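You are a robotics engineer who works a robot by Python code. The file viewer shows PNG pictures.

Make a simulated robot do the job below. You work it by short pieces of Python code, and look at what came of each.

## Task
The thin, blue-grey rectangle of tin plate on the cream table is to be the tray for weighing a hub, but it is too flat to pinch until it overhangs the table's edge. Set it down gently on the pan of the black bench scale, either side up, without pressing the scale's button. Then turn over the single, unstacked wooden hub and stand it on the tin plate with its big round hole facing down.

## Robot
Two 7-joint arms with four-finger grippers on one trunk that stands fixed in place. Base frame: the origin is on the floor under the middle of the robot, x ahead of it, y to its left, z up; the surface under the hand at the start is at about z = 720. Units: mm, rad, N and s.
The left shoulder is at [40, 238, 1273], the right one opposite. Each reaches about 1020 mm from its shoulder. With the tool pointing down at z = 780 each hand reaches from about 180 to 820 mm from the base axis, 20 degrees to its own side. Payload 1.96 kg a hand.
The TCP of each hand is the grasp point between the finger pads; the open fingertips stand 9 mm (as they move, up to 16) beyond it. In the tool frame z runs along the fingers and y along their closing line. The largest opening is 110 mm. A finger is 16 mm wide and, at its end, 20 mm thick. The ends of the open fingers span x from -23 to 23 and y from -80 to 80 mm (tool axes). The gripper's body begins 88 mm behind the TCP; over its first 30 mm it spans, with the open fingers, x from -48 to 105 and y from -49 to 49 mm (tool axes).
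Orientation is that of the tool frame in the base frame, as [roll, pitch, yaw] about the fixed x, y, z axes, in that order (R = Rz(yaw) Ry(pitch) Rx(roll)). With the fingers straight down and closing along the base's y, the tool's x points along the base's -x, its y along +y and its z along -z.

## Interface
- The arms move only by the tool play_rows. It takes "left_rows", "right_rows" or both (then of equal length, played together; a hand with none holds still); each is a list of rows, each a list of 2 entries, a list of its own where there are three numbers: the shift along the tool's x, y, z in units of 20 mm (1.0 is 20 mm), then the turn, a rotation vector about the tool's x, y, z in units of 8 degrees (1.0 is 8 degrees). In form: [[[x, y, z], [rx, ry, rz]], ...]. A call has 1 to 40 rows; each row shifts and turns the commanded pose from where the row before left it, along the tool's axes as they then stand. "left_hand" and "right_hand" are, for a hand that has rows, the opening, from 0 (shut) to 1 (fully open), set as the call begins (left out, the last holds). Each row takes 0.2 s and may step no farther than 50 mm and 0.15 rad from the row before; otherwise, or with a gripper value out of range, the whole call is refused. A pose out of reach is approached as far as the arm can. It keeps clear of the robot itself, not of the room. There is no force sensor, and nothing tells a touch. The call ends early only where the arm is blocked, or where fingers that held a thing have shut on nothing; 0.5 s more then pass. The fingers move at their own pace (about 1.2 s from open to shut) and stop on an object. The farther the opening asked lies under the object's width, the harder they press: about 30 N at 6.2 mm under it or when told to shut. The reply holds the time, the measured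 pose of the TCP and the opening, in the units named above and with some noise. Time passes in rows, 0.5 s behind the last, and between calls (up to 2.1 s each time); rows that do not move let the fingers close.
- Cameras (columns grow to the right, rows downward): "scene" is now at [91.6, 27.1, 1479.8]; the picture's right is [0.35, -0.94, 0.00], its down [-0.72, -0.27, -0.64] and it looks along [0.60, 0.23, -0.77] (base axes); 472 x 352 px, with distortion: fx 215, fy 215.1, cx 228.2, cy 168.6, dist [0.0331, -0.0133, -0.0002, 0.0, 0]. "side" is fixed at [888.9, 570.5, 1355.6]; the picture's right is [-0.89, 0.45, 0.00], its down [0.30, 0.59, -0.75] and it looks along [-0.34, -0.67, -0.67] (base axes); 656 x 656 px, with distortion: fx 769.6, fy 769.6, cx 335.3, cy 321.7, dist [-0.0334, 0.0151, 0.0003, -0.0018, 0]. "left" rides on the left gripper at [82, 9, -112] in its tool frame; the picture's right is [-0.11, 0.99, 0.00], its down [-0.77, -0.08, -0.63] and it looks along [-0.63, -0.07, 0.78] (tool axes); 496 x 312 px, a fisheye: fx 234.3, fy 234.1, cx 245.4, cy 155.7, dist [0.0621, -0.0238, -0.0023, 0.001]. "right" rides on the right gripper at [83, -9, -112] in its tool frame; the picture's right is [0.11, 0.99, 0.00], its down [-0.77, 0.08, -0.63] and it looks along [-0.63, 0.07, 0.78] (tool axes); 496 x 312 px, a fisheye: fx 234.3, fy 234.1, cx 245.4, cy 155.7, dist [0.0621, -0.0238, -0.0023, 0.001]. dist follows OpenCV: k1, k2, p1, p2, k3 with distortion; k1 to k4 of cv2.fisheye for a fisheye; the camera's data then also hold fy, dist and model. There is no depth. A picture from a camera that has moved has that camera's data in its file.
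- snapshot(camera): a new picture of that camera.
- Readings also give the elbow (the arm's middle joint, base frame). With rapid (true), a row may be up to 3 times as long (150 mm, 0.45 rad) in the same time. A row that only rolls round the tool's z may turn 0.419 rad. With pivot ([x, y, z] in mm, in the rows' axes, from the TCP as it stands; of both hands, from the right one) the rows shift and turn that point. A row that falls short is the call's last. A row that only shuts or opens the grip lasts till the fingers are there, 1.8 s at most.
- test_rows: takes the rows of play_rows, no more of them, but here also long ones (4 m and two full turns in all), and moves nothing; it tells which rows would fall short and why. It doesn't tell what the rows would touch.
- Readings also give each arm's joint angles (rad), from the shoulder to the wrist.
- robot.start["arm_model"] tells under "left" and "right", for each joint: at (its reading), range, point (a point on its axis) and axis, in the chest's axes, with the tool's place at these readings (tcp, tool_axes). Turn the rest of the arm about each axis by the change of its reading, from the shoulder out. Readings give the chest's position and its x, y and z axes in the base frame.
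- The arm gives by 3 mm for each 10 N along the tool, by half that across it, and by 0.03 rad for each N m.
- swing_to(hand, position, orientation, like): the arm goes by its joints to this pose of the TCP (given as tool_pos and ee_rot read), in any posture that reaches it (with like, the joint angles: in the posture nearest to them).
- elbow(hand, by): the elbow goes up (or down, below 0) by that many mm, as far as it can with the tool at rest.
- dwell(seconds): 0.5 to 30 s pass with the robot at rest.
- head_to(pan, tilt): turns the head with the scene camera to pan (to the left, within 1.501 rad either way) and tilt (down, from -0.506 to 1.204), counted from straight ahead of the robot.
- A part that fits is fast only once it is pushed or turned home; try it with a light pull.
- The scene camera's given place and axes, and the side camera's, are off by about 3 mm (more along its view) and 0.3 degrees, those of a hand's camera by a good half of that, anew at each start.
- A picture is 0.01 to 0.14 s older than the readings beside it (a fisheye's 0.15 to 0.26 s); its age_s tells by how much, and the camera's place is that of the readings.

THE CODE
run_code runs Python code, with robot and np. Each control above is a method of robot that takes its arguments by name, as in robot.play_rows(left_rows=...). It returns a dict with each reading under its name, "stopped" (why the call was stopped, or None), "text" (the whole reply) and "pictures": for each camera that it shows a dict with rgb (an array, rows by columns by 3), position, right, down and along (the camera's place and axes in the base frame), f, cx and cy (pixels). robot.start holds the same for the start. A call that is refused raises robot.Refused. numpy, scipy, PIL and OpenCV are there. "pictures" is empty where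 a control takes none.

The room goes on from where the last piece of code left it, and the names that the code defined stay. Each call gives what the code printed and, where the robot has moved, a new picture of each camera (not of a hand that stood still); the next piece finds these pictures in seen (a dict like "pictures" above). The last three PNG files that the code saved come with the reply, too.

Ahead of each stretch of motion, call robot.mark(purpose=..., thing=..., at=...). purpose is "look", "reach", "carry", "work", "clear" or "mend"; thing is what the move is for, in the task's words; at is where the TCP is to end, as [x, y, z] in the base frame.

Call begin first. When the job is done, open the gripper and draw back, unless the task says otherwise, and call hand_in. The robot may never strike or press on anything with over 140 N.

Request:
begin()

```text
The code runs in /workdir/runs/start0.
clock: 0.0
left_tool_pos: [552.0, 269.1, 930.2]
left_ee_rot: [-3.14, -0.001, -2.997]
left_width: 110.1
left_joint angles: [1.091, 0.808, -1.201, 1.873, 1.958, -2.063, 1.829]
left_elbow: [336.5, 535.3, 1130.8]
right_tool_pos: [682.2, -196.0, 1012.1]
right_ee_rot: [3.141, -0.001, -2.996]
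right_width: 109.8
right_joint angles: [1.524, 0.541, -1.578, 1.412, 2.126, -1.859, 1.316]
right_elbow: [436.7, -438.6, 1254.5]
chest position: [-0.3, -0.5, 1272.6]
chest axes: [[1.0, 0.0, 0.0], [0.0, 1.0, 0.0], [0.0, 0.0, 1.0]]
head pan, tilt: [0.361, 0.881]
at 0 s; pictures: scene, right, left, side
```

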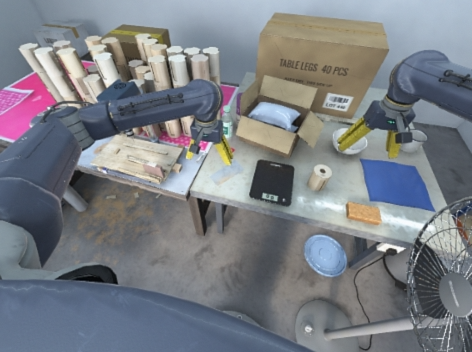

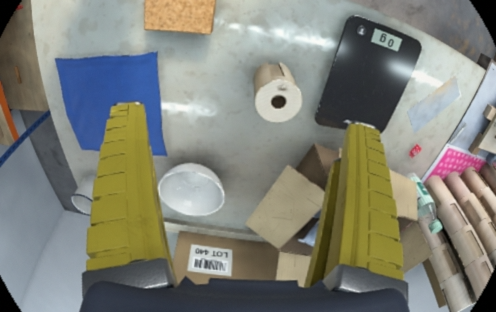

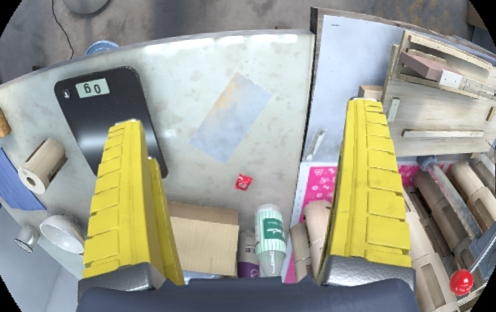

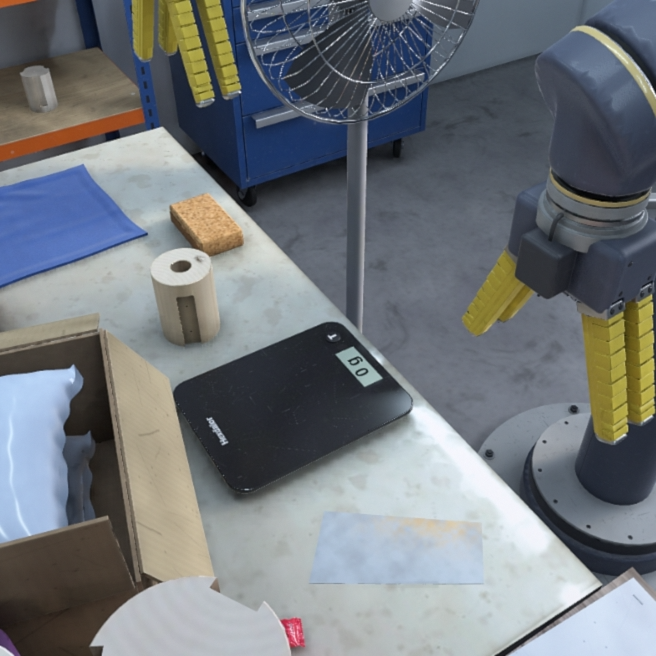

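```python
import cv2, json
from PIL import Image
from scipy.spatial.transform import Rotation as Rot
S=robot.start
print(S.keys())
print(S['text'] if 'text' in S else '')
for k,p in S['pictures'].items():
    print(k,{a:(b if a!='rgb' else b.shape) for a,b in p.items()})
print(S['arm_model'])
def save(p,name,box=None,s=3):
    im=p['rgb'] if isinstance(p,dict) else p
    if box: im=im[box[1]:box[3],box[0]:box[2]]
    im=cv2.resize(im,None,fx=s,fy=s,interpolation=cv2.INTER_CUBIC)
    Image.fromarray(im).save(name)
P0=S['pictures']
save(P0['scene'],'a.png',s=3);save(P0['left'],'b.png',s=3);save(P0['right'],'c.png',s=3)
```

```text
dict_keys(['stopped', 'text', 'clock', 'left_tool_pos', 'left_ee_rot', 'left_width', 'left_joint angles', 'left_elbow', 'right_tool_pos', 'right_ee_rot', 'right_width', 'right_joint angles', 'right_elbow', 'chest position', 'chest axes', 'head pan, tilt', 'pictures', 'arm_model'])
clock: 0.0
left_tool_pos: [552.0, 269.1, 930.2]
left_ee_rot: [-3.14, -0.001, -2.997]
left_width: 110.1
left_joint angles: [1.091, 0.808, -1.201, 1.873, 1.958, -2.063, 1.829]
left_elbow: [336.5, 535.3, 1130.8]
right_tool_pos: [682.2, -196.0, 1012.1]
right_ee_rot: [3.141, -0.001, -2.996]
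right_width: 109.8
right_joint angles: [1.524, 0.541, -1.578, 1.412, 2.126, -1.859, 1.316]
right_elbow: [436.7, -438.6, 1254.5]
chest position: [-0.3, -0.5, 1272.6]
chest axes: [[1.0, 0.0, 0.0], [0.0, 1.0, 0.0], [0.0, 0.0, 1.0]]
head pan, tilt: [0.361, 0.881]
scene {'position': array([  91.6,   27.1, 1479.8]), 'right': array([ 0.354 , -0.9353,  0.    ]), 'down': array([-0.7212, -0.2729, -0.6367]), 'along': array([ 0.5955,  0.2254, -0.7711]), 'f': 215.0, 'cx': 228.2, 'cy': 168.6, 'fy': 215.1, 'dist': array([ 0.0331, -0.0133, -0.0002,  0.    ,  0.    ]), 'model': 'radial', 'age_s': 0.036, 'rgb': (352, 472, 3)}
right {'position': array([ 602.5, -216.8, 1126.1]), 'right': array([-0.2497,  0.9684, -0.0016]), 'down': array([0.7516, 0.1948, 0.6301]), 'along': array([ 0.6105,  0.1561, -0.7765]), 'f': 234.3, 'cx': 245.4, 'cy': 155.7, 'fy': 234.1, 'dist': array([ 0.0621, -0.0238, -0.0023,  0.001 ]), 'model': 'fisheye', 'age_s': 0.198, 'rgb': (312, 496, 3)}
left {'position': array([ 469. ,  266.3, 1042.9]), 'right': array([-0.039 ,  0.9993, -0.0011]), 'down': array([0.7771, 0.031 , 0.6285]), 'along': array([ 0.6281,  0.0237, -0.7778]), 'f': 234.3, 'cx': 245.4, 'cy': 155.7, 'fy': 234.1, 'dist': array([ 0.0621, -0.0238, -0.0023,  0.001 ]), 'model': 'fisheye', 'age_s': 0.194, 'rgb': (312, 496, 3)}
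side {'position': array([ 888.9,  570.5, 1355.6]), 'right': array([-0.8914,  0.4533,  0.    ]), 'down': array([ 0.3017,  0.5934, -0.7462]), 'along': array([-0.3383, -0.6652, -0.6657]), 'f': 769.6, 'cx': 335.3, 'cy': 321.7, 'fy': 769.6, 'dist': array([-0.0334,  0.0151,  0.0003, -0.0018,  0.    ]), 'model': 'radial', 'age_s': 0.028, 'rgb': (656, 656, 3)}
{'left': {'at': [1.09101, 0.80896, -1.20026, 1.87187, 1.95861, -2.06228, 1.82841], 'range': [[-1.15192, 2.96706], [-0.40143, 2.56563], [-2.56563, 2.56563], [0.03491, 2.51327], [-2.86234, 2.86234], [-2.86234, 2.86234], [-3.00197, 3.00197]], 'point': [[40.0, 161.1, 0.0], [40.0, 238.3, 0.0], [121.3, 334.4, -42.3], [336.3, 537.2, -140.7], [423.5, 462.6, -139.2], [551.9, 269.0, -114.9], [551.9, 269.0, -169.9]], 'axis': [[0.0, -1.0, 0.0], [0.4616, 0.0, 0.8871], [-0.6124, -0.7235, 0.3186], [-0.1978, -0.25, -0.9478], [-0.5494, 0.8291, -0.104], [-0.8608, 0.0956, 0.4999], [-0.0003, 0.0002, 1.0]], 'slides': [False, False, False, False, False, False, False], 'tcp': [551.9, 268.9, -342.8], 'tool_axes': [[-0.9892, -0.1465, -0.0002], [-0.1465, 0.9892, -0.0002], [0.0003, -0.0002, -1.0]]}, 'right': {'at': [1.5235, 0.5407, -1.57708, 1.41215, 2.12581, -1.8593, 1.31685], 'range': [[-1.15192, 2.96706], [-0.40143, 2.56563], [-2.56563, 2.56563], [0.03491, 2.51327], [-2.86234, 2.86234], [-2.86234, 2.86234], [-3.00197, 3.00197]], 'point': [[40.0, -161.1, 0.0], [40.0, -238.3, 0.0], [153.7, -306.6, -5.4], [436.0, -437.7, -18.9], [531.9, -374.9, -24.1], [682.0, -196.2, -32.6], [682.0, -196.2, -87.6]], 'axis': [[0.0, -1.0, 0.0], [-0.0472, 0.0, -0.9989], [0.8564, -0.5147, -0.0405], [0.0504, 0.0054, 0.9987], [0.6427, 0.7653, -0.0366], [0.8611, -0.0934, -0.4998], [0.0004, 0.0, -1.0]], 'slides': [False, False, False, False, False, False, False], 'tcp': [682.1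, -196.2, -260.5], 'tool_axes': [[-0.9894, -0.1453, -0.0004], [-0.1453, 0.9894, -0.0001], [0.0004, 0.0, -1.0]]}}
at 0 s; pictures: a.png, b.png, c.png
```

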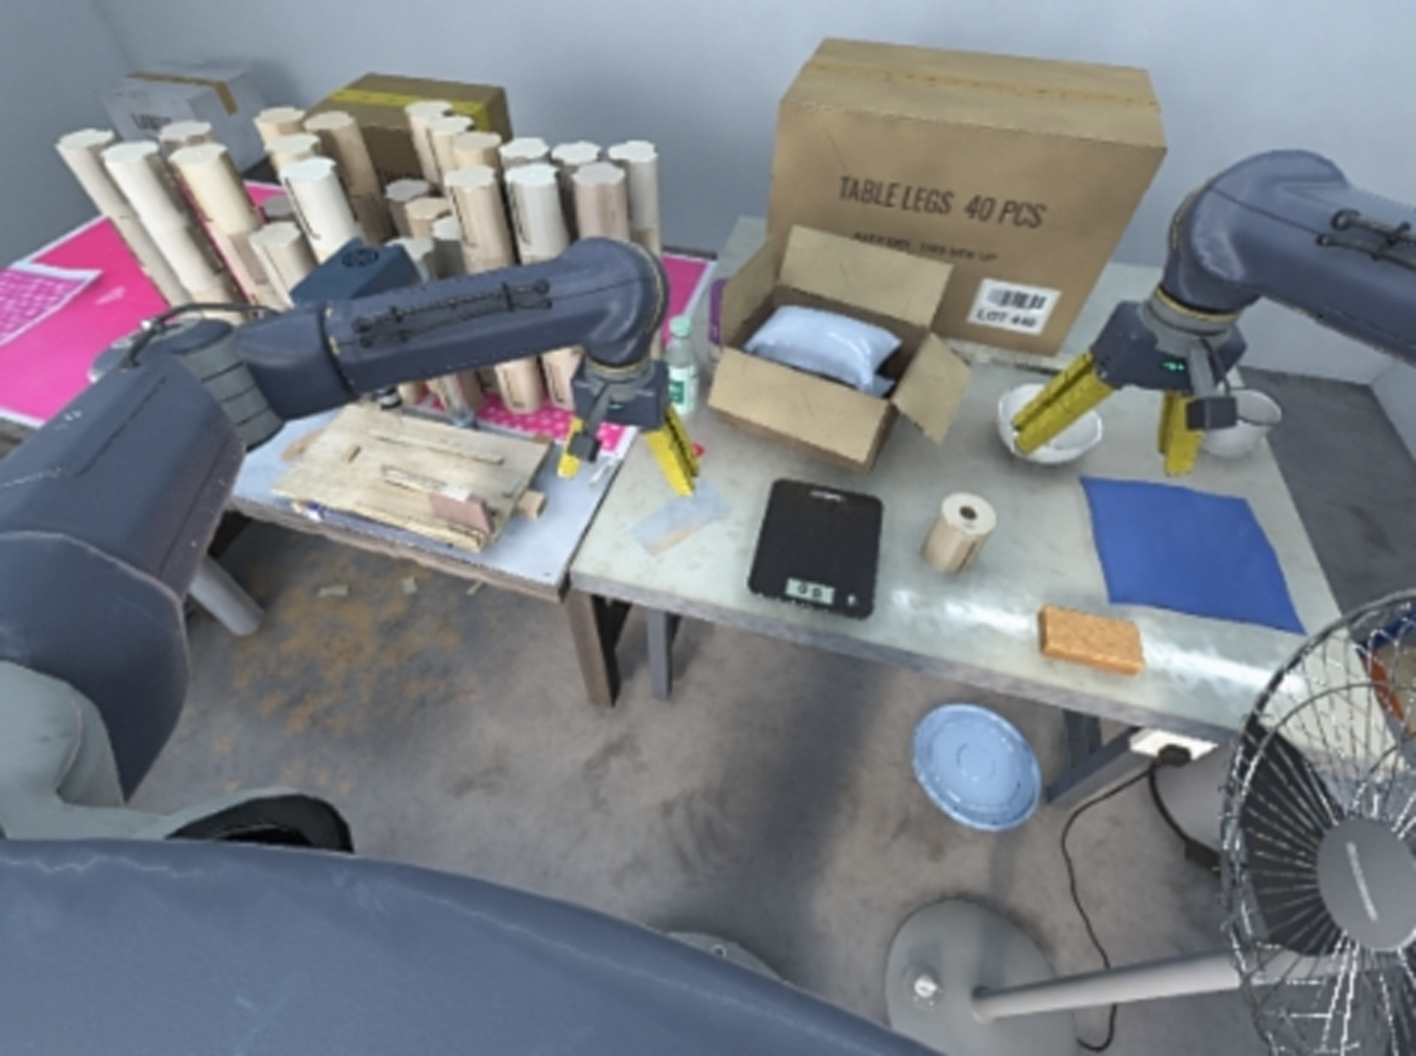

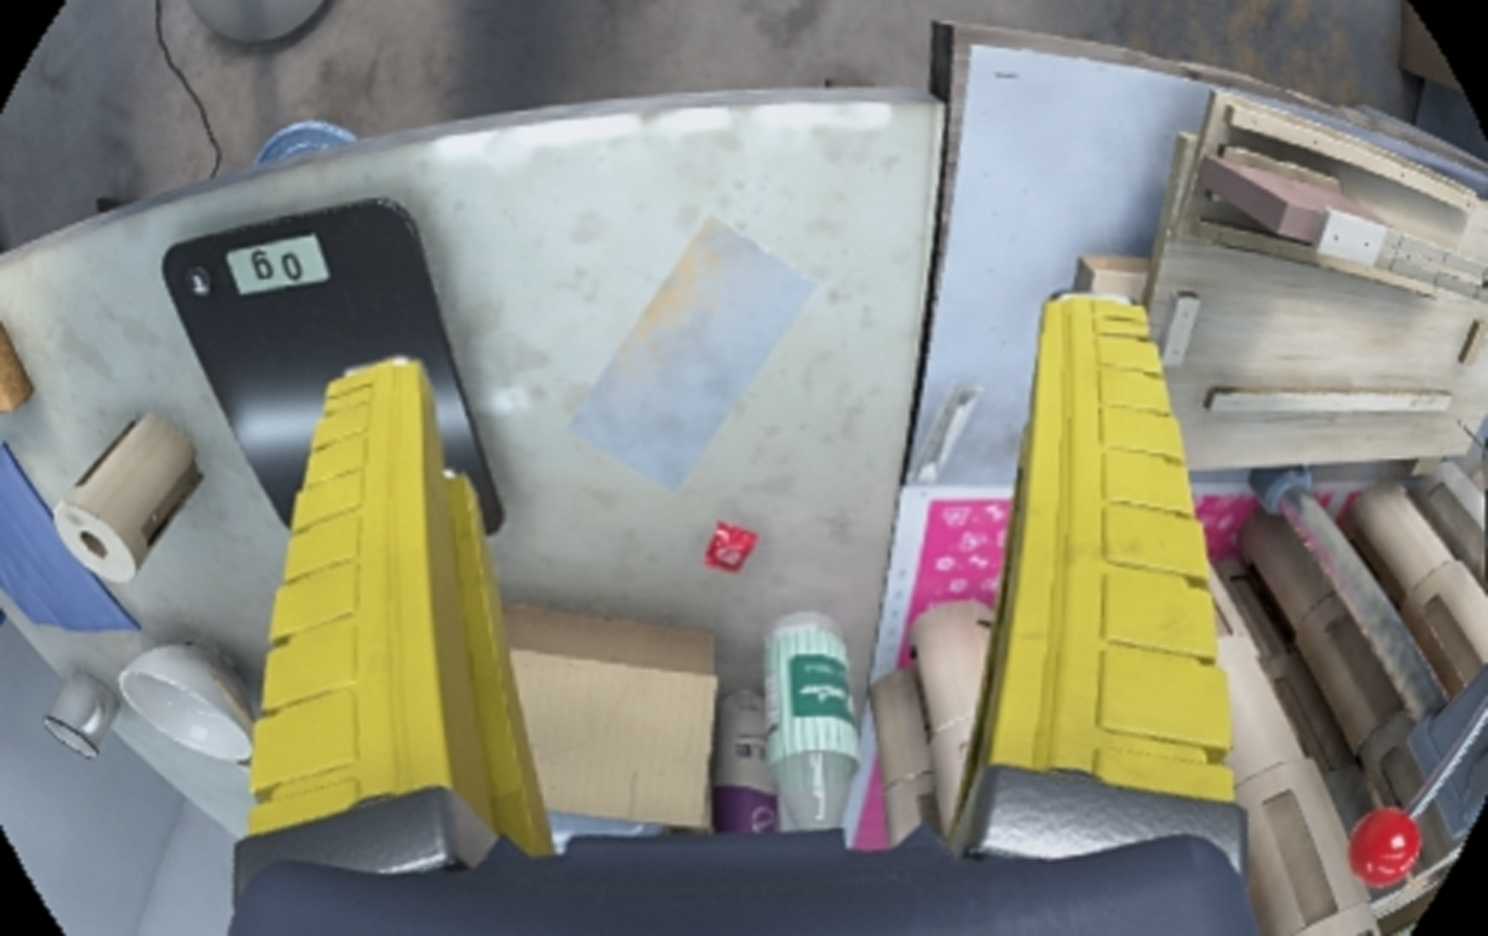

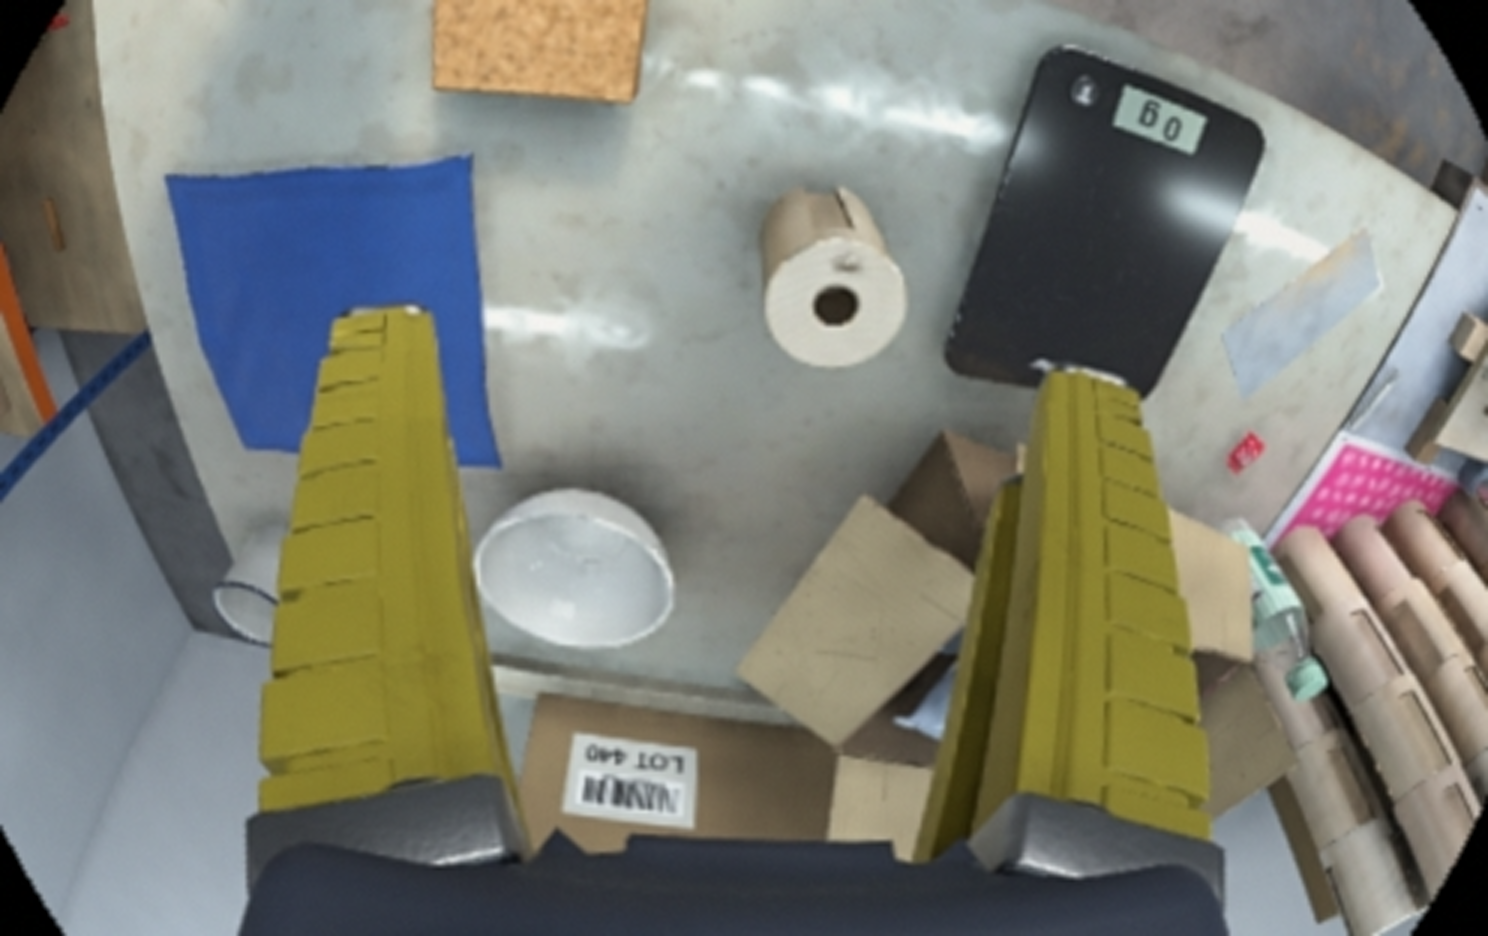

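```python
def Kof(p): return np.array([[p['f'],0,p['cx']],[0,p['fy'],p['cy']],[0,0,1.]])
def Rof(p): return np.stack([p['right'],p['down'],p['along']],1)
def ray(p,uv):
    pts=np.array(uv,float).reshape(-1,1,2)
    if p['model']=='fisheye': n=cv2.fisheye.undistortPoints(pts,Kof(p),np.array(p['dist'],float).reshape(4,1))
    else: n=cv2.undistortPoints(pts,Kof(p),np.array(p['dist'],float))
    d=Rof(p)@np.array([n[0,0,0],n[0,0,1],1.]); return np.array(p['position'],float),d/np.linalg.norm(d)
def onz(p,uv,z):
    o,d=ray(p,uv); return o+d*(z-o[2])/d[2]
def proj(p,X):
    X=np.array(X,float).reshape(-1,3); c=(X-p['position'])@Rof(p)
    if p['model']=='fisheye':
        r=np.hypot(c[:,0],c[:,1]); th=np.arctan2(r,c[:,2]); k=p['dist']
        td=th*(1+k[0]*th**2+k[1]*th**4+k[2]*th**6+k[3]*th**8)
        return np.stack([p['cx']+p['f']*td*c[:,0]/r,p['cy']+p['fy']*td*c[:,1]/r],1)
    uv,_=cv2.projectPoints(c.reshape(-1,1,3),np.zeros(3),np.zeros(3),Kof(p),np.array(p['dist'],float)); return uv.reshape(-1,2)
def tri(*obs):
    A=np.zeros((3,3));b=np.zeros(3);rs=[ray(p,uv) for p,uv in obs]
    for o,d in rs:
        M=np.eye(3)-np.outer(d,d);A+=M;b+=M@o
    X=np.linalg.solve(A,b); return X.round(1),[round(float(np.linalg.norm(np.cross(X-o,d))),1) for o,d in rs]
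def zoom(p,name,box,s=6,pts=None,step=10):
    im=p['rgb'][box[1]:box[3],box[0]:box[2]]
    im=np.ascontiguousarray(cv2.resize(im,None,fx=s,fy=s,interpolation=cv2.INTER_CUBIC))
    for u in range((box[0]//step+1)*step,box[2],step):
        x=int((u-box[0]+.5)*s); cv2.line(im,(x,0),(x,8),(255,0,0),1); cv2.putText(im,str(u),(x-12,20),0,0.4,(255,0,0),1)
    for v in range((box[1]//step+1)*step,box[3],step):
        y=int((v-box[1]+.5)*s); cv2.line(im,(0,y),(8,y),(255,0,0),1); cv2.putText(im,str(v),(10,y+4),0,0.4,(255,0,0),1)
    if pts is not None:
        for u,v in proj(p,pts):
            cv2.circle(im,(int(round((u-box[0]+.5)*s)),int(round((v-box[1]+.5)*s))),2,(255,0,255),-1)
    Image.fromarray(im).save(name)
np.set_printoptions(suppress=True,precision=3,linewidth=150)
zoom(P0['side'],'a.png',(290,490,500,600),6)
zoom(P0['left'],'b.png',(170,60,290,180),8)
zoom(P0['side'],'c.png',(130,230,250,360),8)
```

```text
at 0 s; pictures: a.png, b.png, c.png
```

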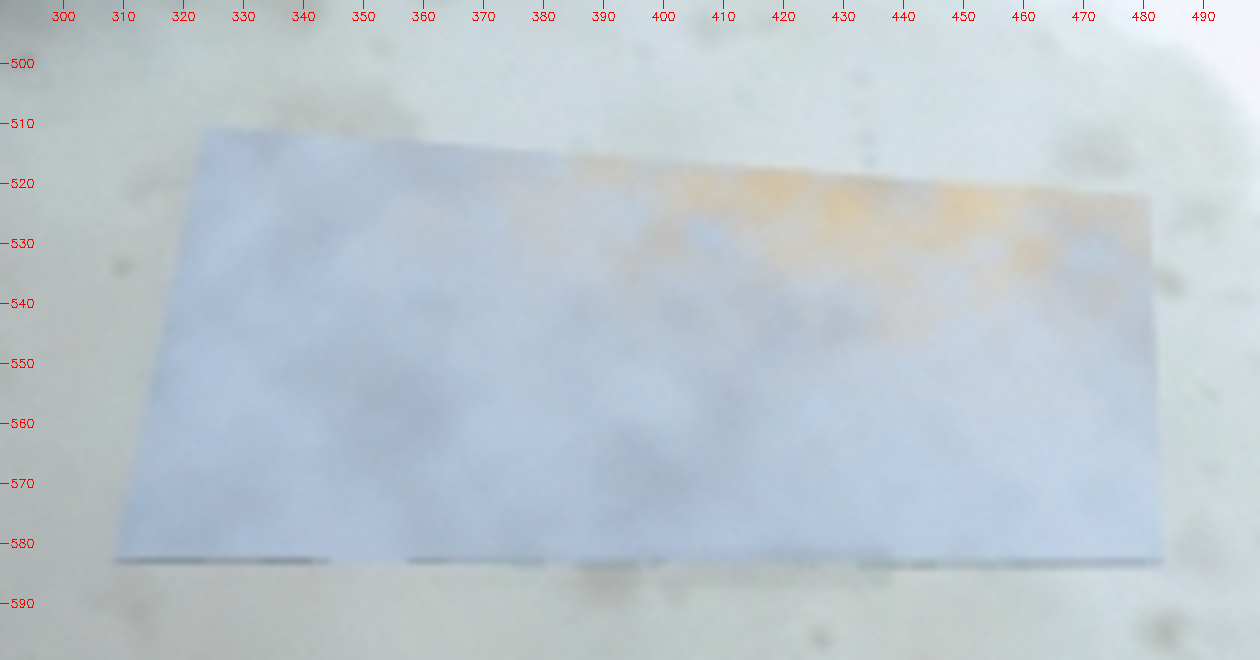

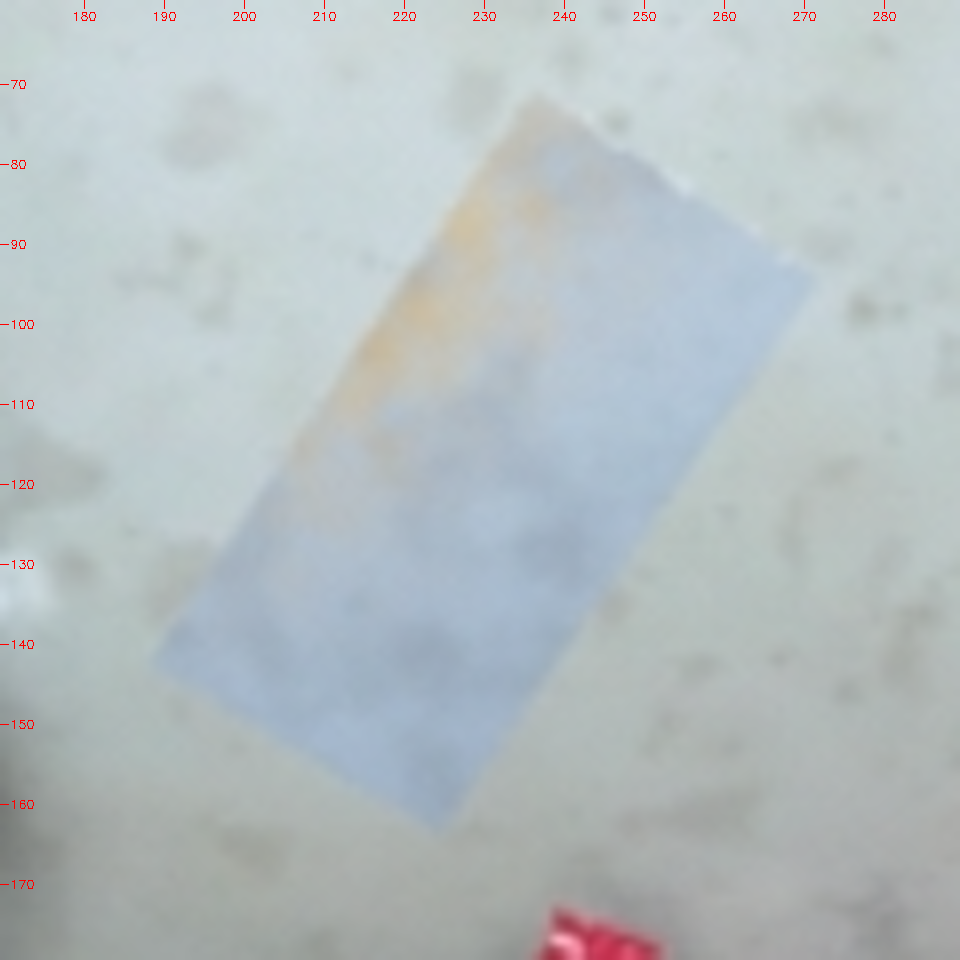

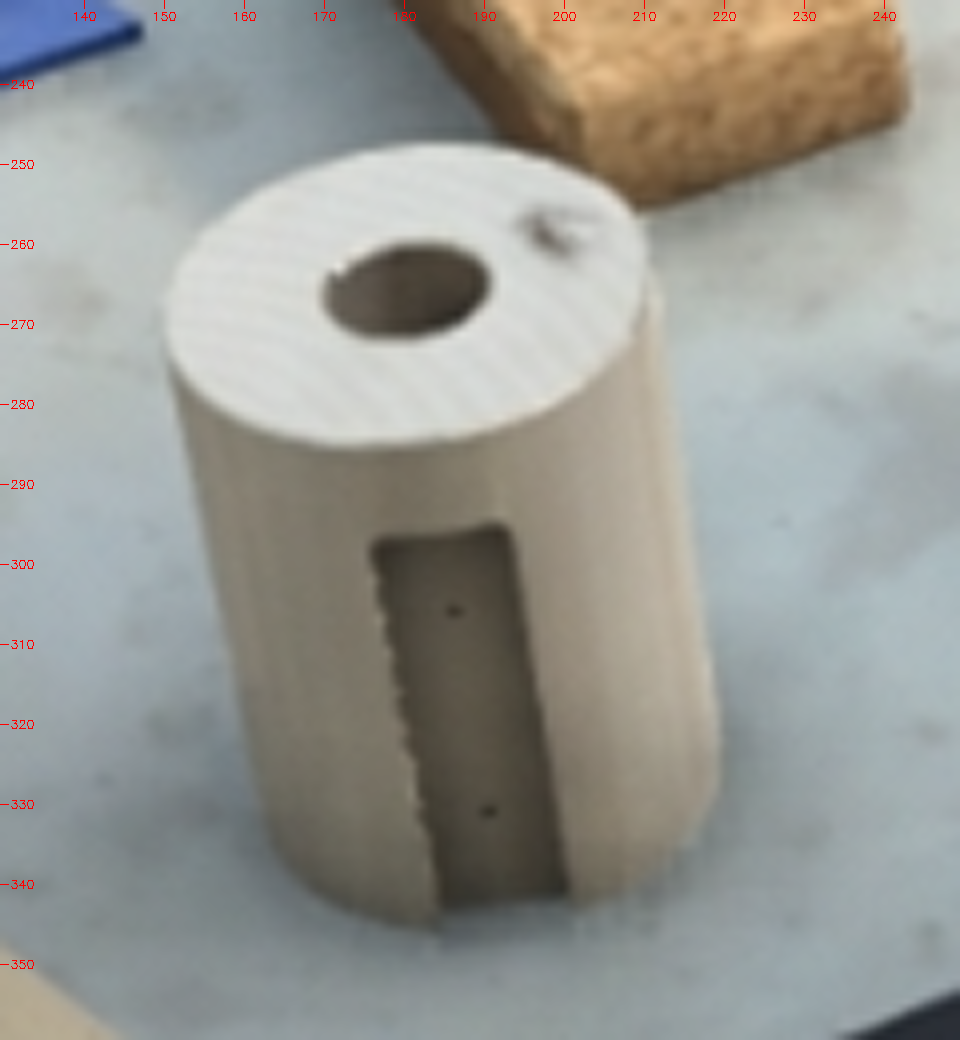

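```python
sd,lf,rt,sc=P0['side'],P0['left'],P0['right'],P0['scene']
cs=[(323.5,510.5),(481,522),(483.5,583),(308.5,583)]
cl=[(188,142),(236.3,70.7),(272,94.7),(224.7,164)]
for a,b in zip(cs,cl):
    print(tri((sd,a),(lf,b)),onz(sd,a,720),onz(lf,b,720))
print('hub top',tri((sd,(180.3,265.7)),(rt,(278.3,101.3)),(sc,(322.3,170.5)),(lf,(31,180.5))))
zoom(sd,'a.png',(160,305,430,505),5)
zoom(rt,'b.png',(240,0,430,140),6)
zoom(sc,'c.png',(180,140,350,225),8)
```

```text
(array([701.9, 177.1, 721.7]), [0.4, 0.4]) [701.33  176.526 720.   ] [703.38  176.248 720.   ]
(array([574.3, 258.3, 723.8]), [1.0, 1.0]) [572.027 257.407 720.   ] [576.163 257.301 720.   ]
(array([609.1, 311.8, 723.2]), [1.3, 1.3]) [607.034 311.663 720.   ] [611.254 311.199 720.   ]
(array([748.3, 240. , 722.3]), [0.8, 0.8]) [747.552 239.668 720.   ] [750.781 239.069 720.   ]
hub top (array([ 731.1, -132.8,  815.5]), [2.4, 4.1, 3.4, 1.1])
at 0 s; pictures: a.png, b.png, c.png
```

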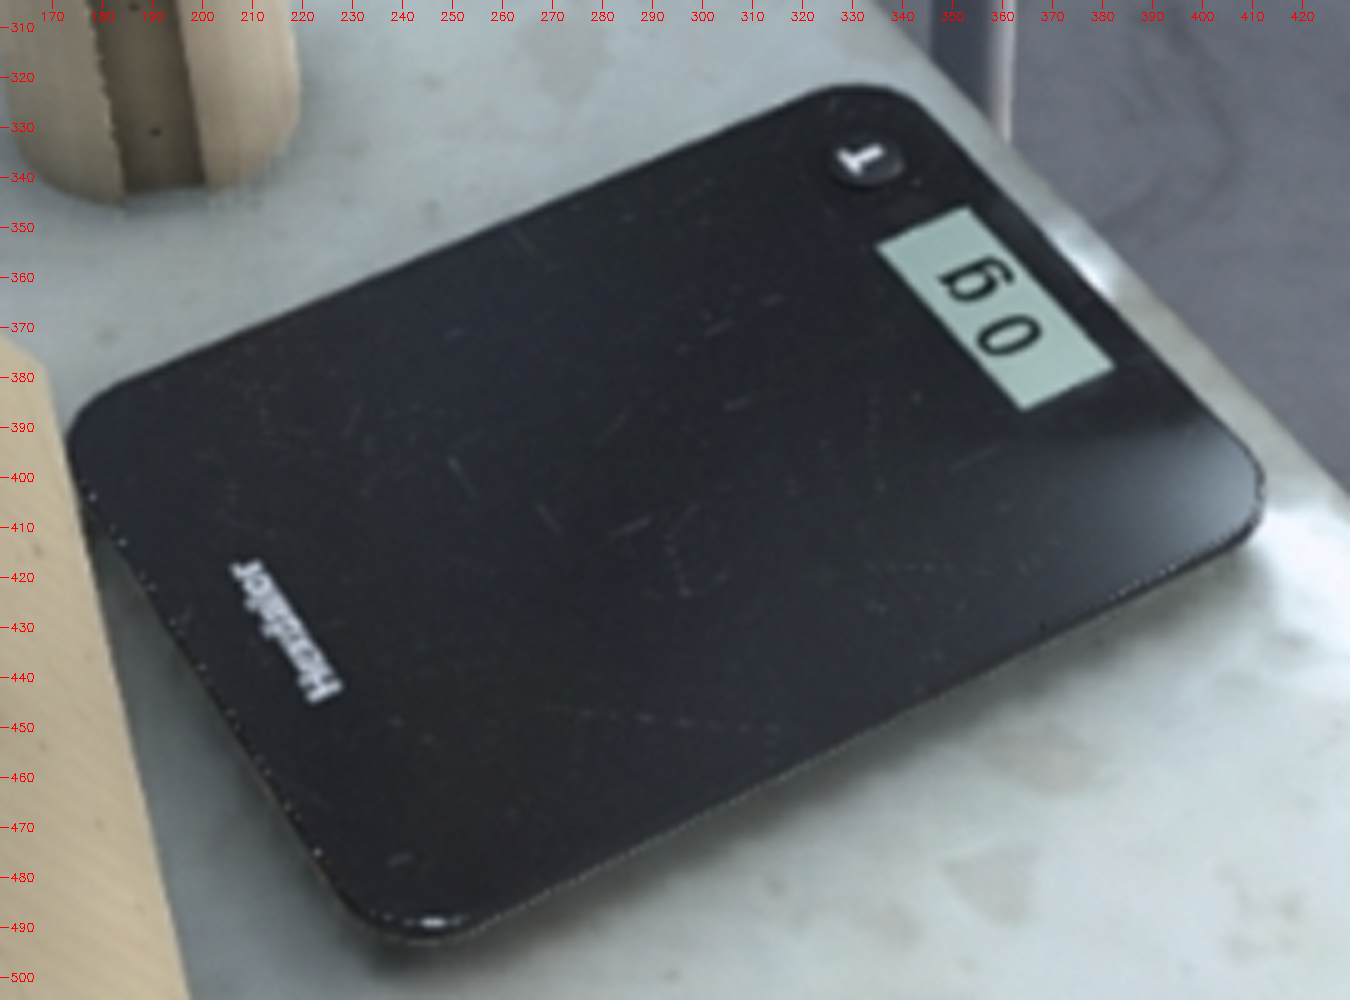

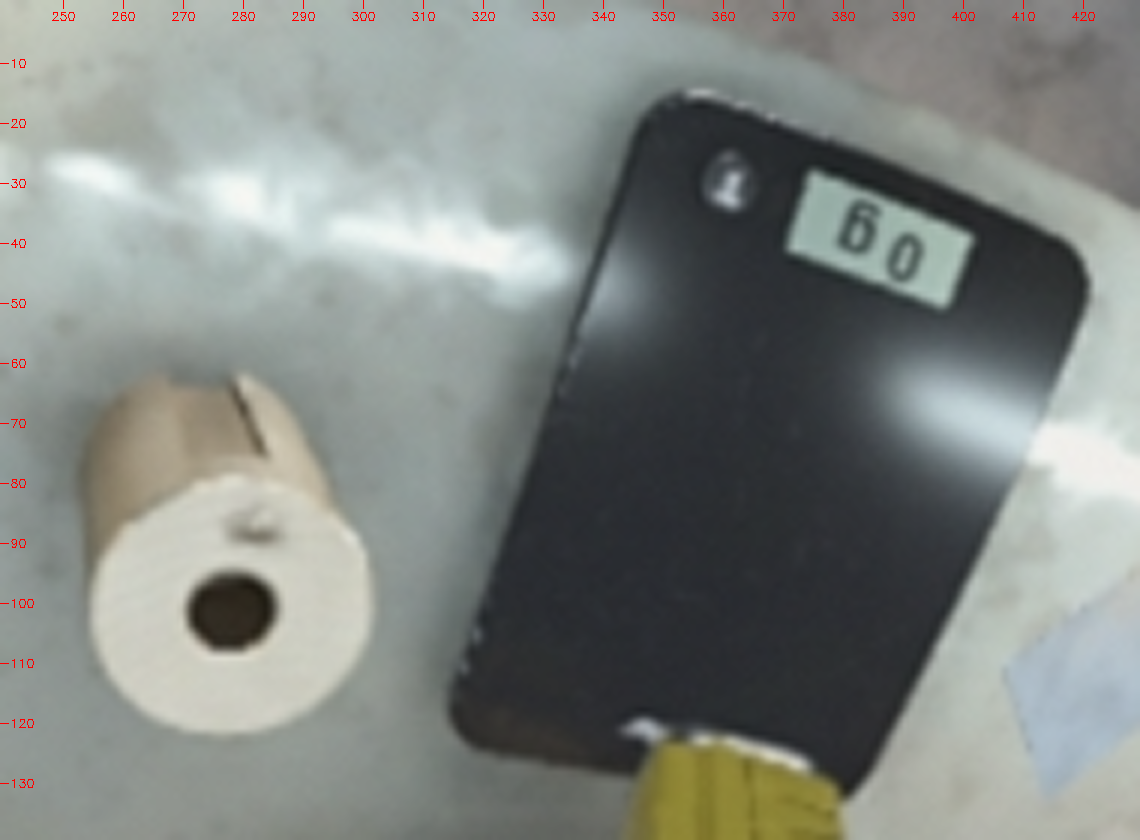

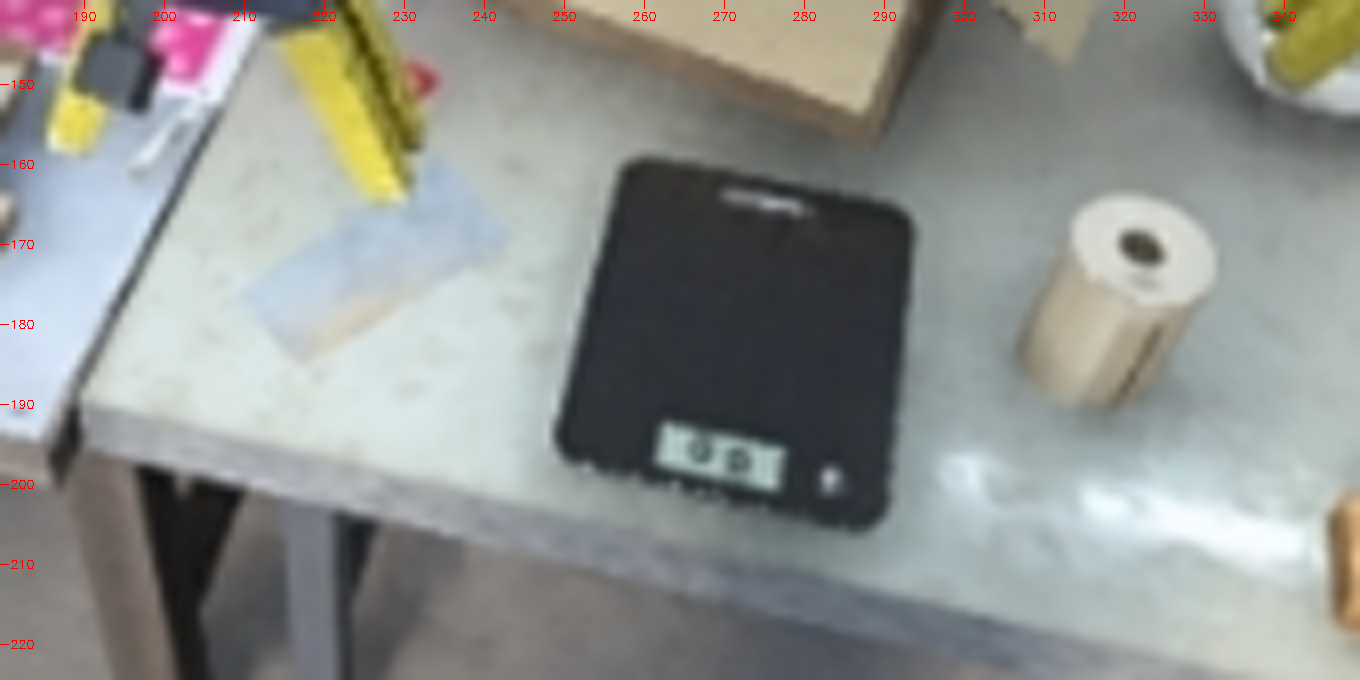

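```python
zoom(lf,'a.png',(0,20,200,200),6)
def topdown(p,z,xr=(420,1000),yr=(-350,450),s=1.5):
    xs=np.arange(xr[1],xr[0],-1/s);ys=np.arange(yr[1],yr[0],-1/s)
    X,Y=np.meshgrid(xs,ys,indexing='ij');Q=np.stack([X.ravel(),Y.ravel(),np.full(X.size,z)],1)
    uv=proj(p,Q).astype(np.float32).reshape(X.shape+(2,))
    im=np.ascontiguousarray(cv2.remap(p['rgb'],uv[...,0],uv[...,1],cv2.INTER_CUBIC))
    st=50 if s<3 else 20
    ov=im.copy()
    for x in range((xr[0]//st+1)*st,xr[1],st):
        r=int((xr[1]-x)*s);cv2.line(ov,(0,r),(im.shape[1],r),(255,0,0),1)
    for y in range((yr[0]//st+1)*st,yr[1],st):
        c=int((yr[1]-y)*s);cv2.line(ov,(c,0),(c,im.shape[0]),(255,0,0),1)
    im=cv2.addWeighted(im,.75,ov,.25,0)
    for x in range((xr[0]//st+1)*st,xr[1],st): cv2.putText(im,str(x),(2,int((xr[1]-x)*s)-2),0,0.4,(255,0,0),1)
    for y in range((yr[0]//st+1)*st,yr[1],st): cv2.putText(im,str(y),(int((yr[1]-y)*s)+2,12),0,0.4,(255,0,0),1)
    return im
Image.fromarray(topdown(sd,721)).save('b.png');Image.fromarray(topdown(lf,721)).save('c.png')
```

```text
at 0 s; pictures: a.png, b.png, c.png
```

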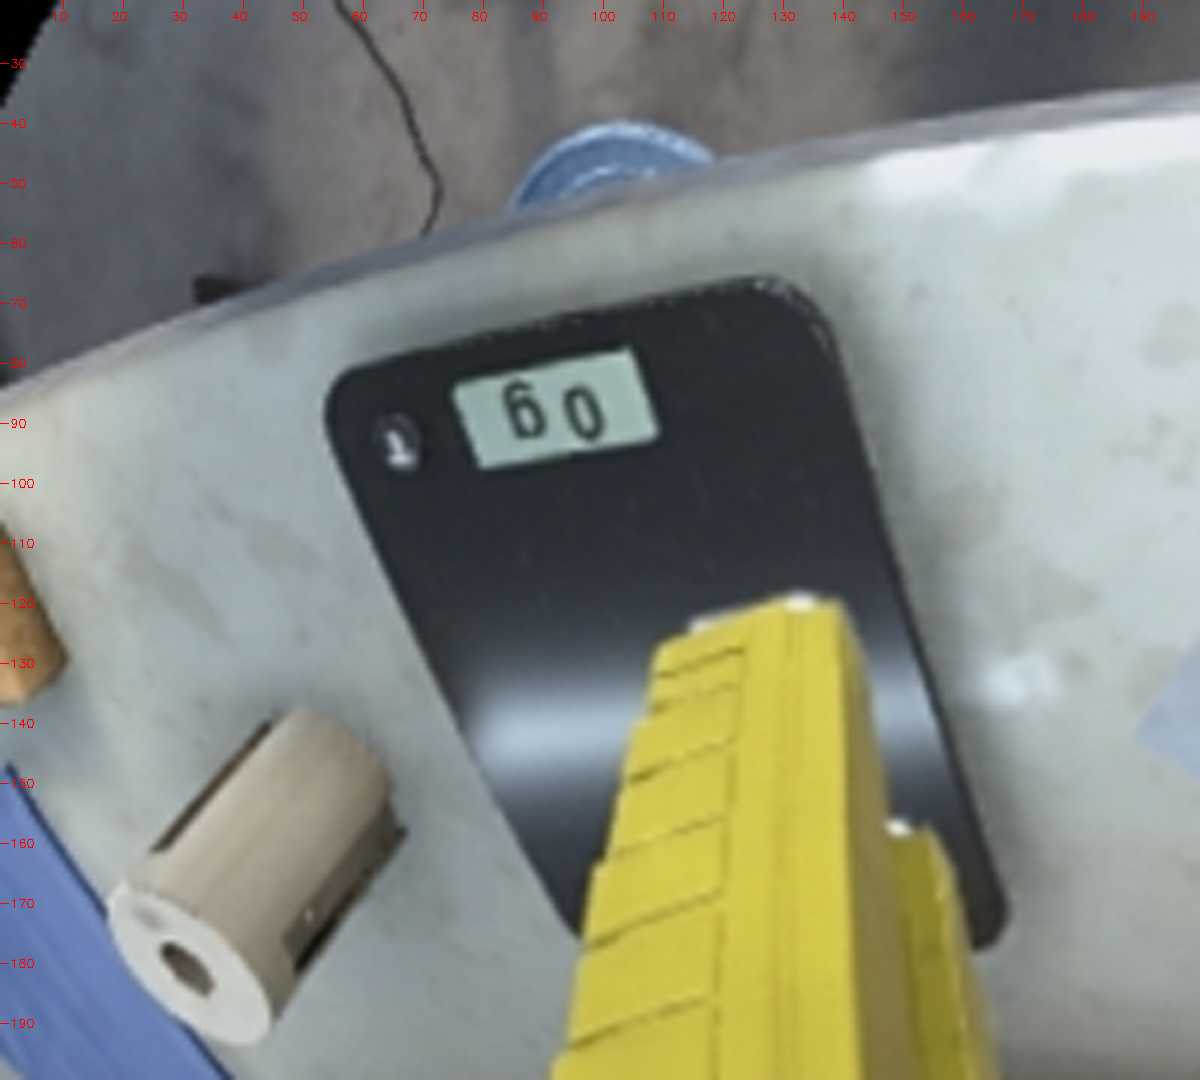

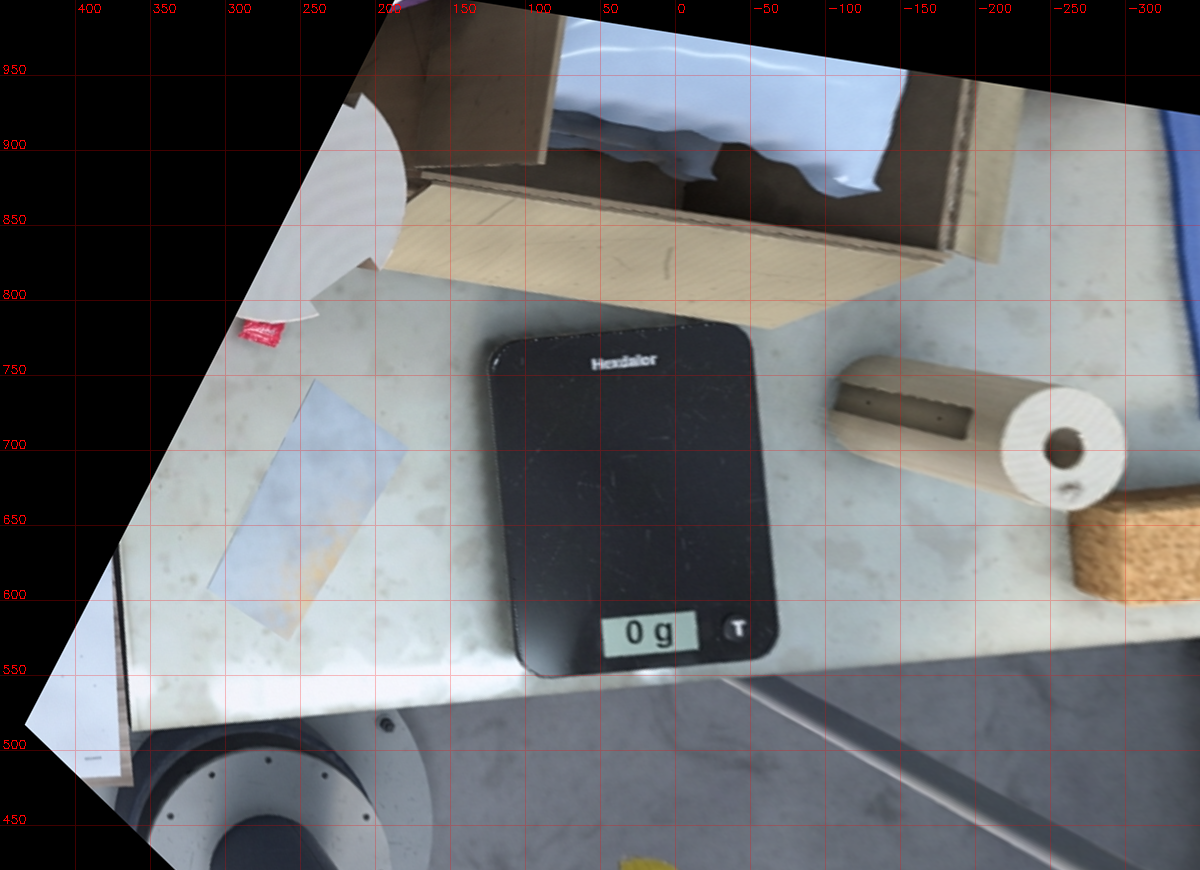

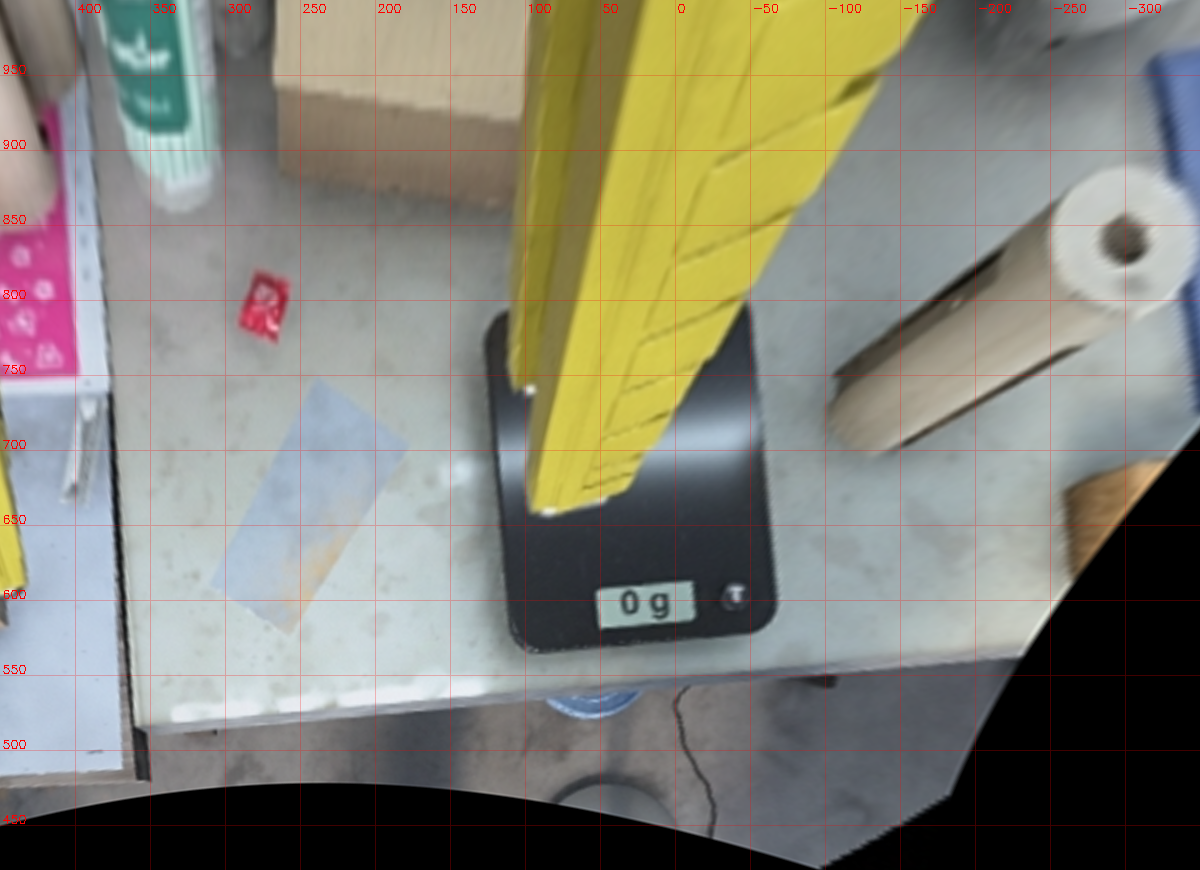

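```python
ds=[(353,345.7),(382.7,378),(364.2,387),(334.7,353.7)]
dl=[(74.8,83.5),(104.7,77),(109.8,92),(79.5,97.8)]
dr=[(374.3,27.5),(402,38.8),(397.3,51.3),(370.2,41.2)]
dc=[(277,201),(261.2,198),(262,192),(277.7,195)]
for a,b,c,d in zip(ds,dl,dr,dc): print(tri((sd,a),(lf,b),(rt,c),(sc,d)),tri((sd,a),(lf,b)),tri((rt,c),(lf,b)))
Image.fromarray(topdown(sd,740,(500,850),(-200,200),3)).save('a.png')
Image.fromarray(topdown(rt,815,(650,1000),(-350,50),3)).save('b.png')
zoom(sd,'c.png',(440,150,656,480),4)
```

```text
(array([579.7,   2.5, 738.3]), [3.5, 0.2, 4.8, 2.6]) (array([578.4,   5.6, 743. ]), [0.6, 0.6]) (array([582.5,   1.5, 736.9]), [2.0, 2.0])
(array([573.5,  63.9, 738. ]), [2.8, 1.3, 5.1, 4.9]) (array([572.9,  65.1, 742.3]), [0.2, 0.2]) (array([576.5,  62.9, 738. ]), [2.2, 2.2])
(array([599.1,  67.1, 739.1]), [2.8, 1.2, 4.9, 3.8]) (array([597.5,  67.5, 741.9]), [0.2, 0.2]) (array([601.6,  65.2, 737.7]), [2.3, 2.3])
(array([605.2,   5.4, 740.3]), [3.1, 0.8, 4.6, 1.9]) (array([603.3,   7.5, 743.3]), [0.1, 0.1]) (array([607.5,   3.8, 738.6]), [2.1, 2.1])
at 0 s; pictures: a.png, b.png, c.png
```

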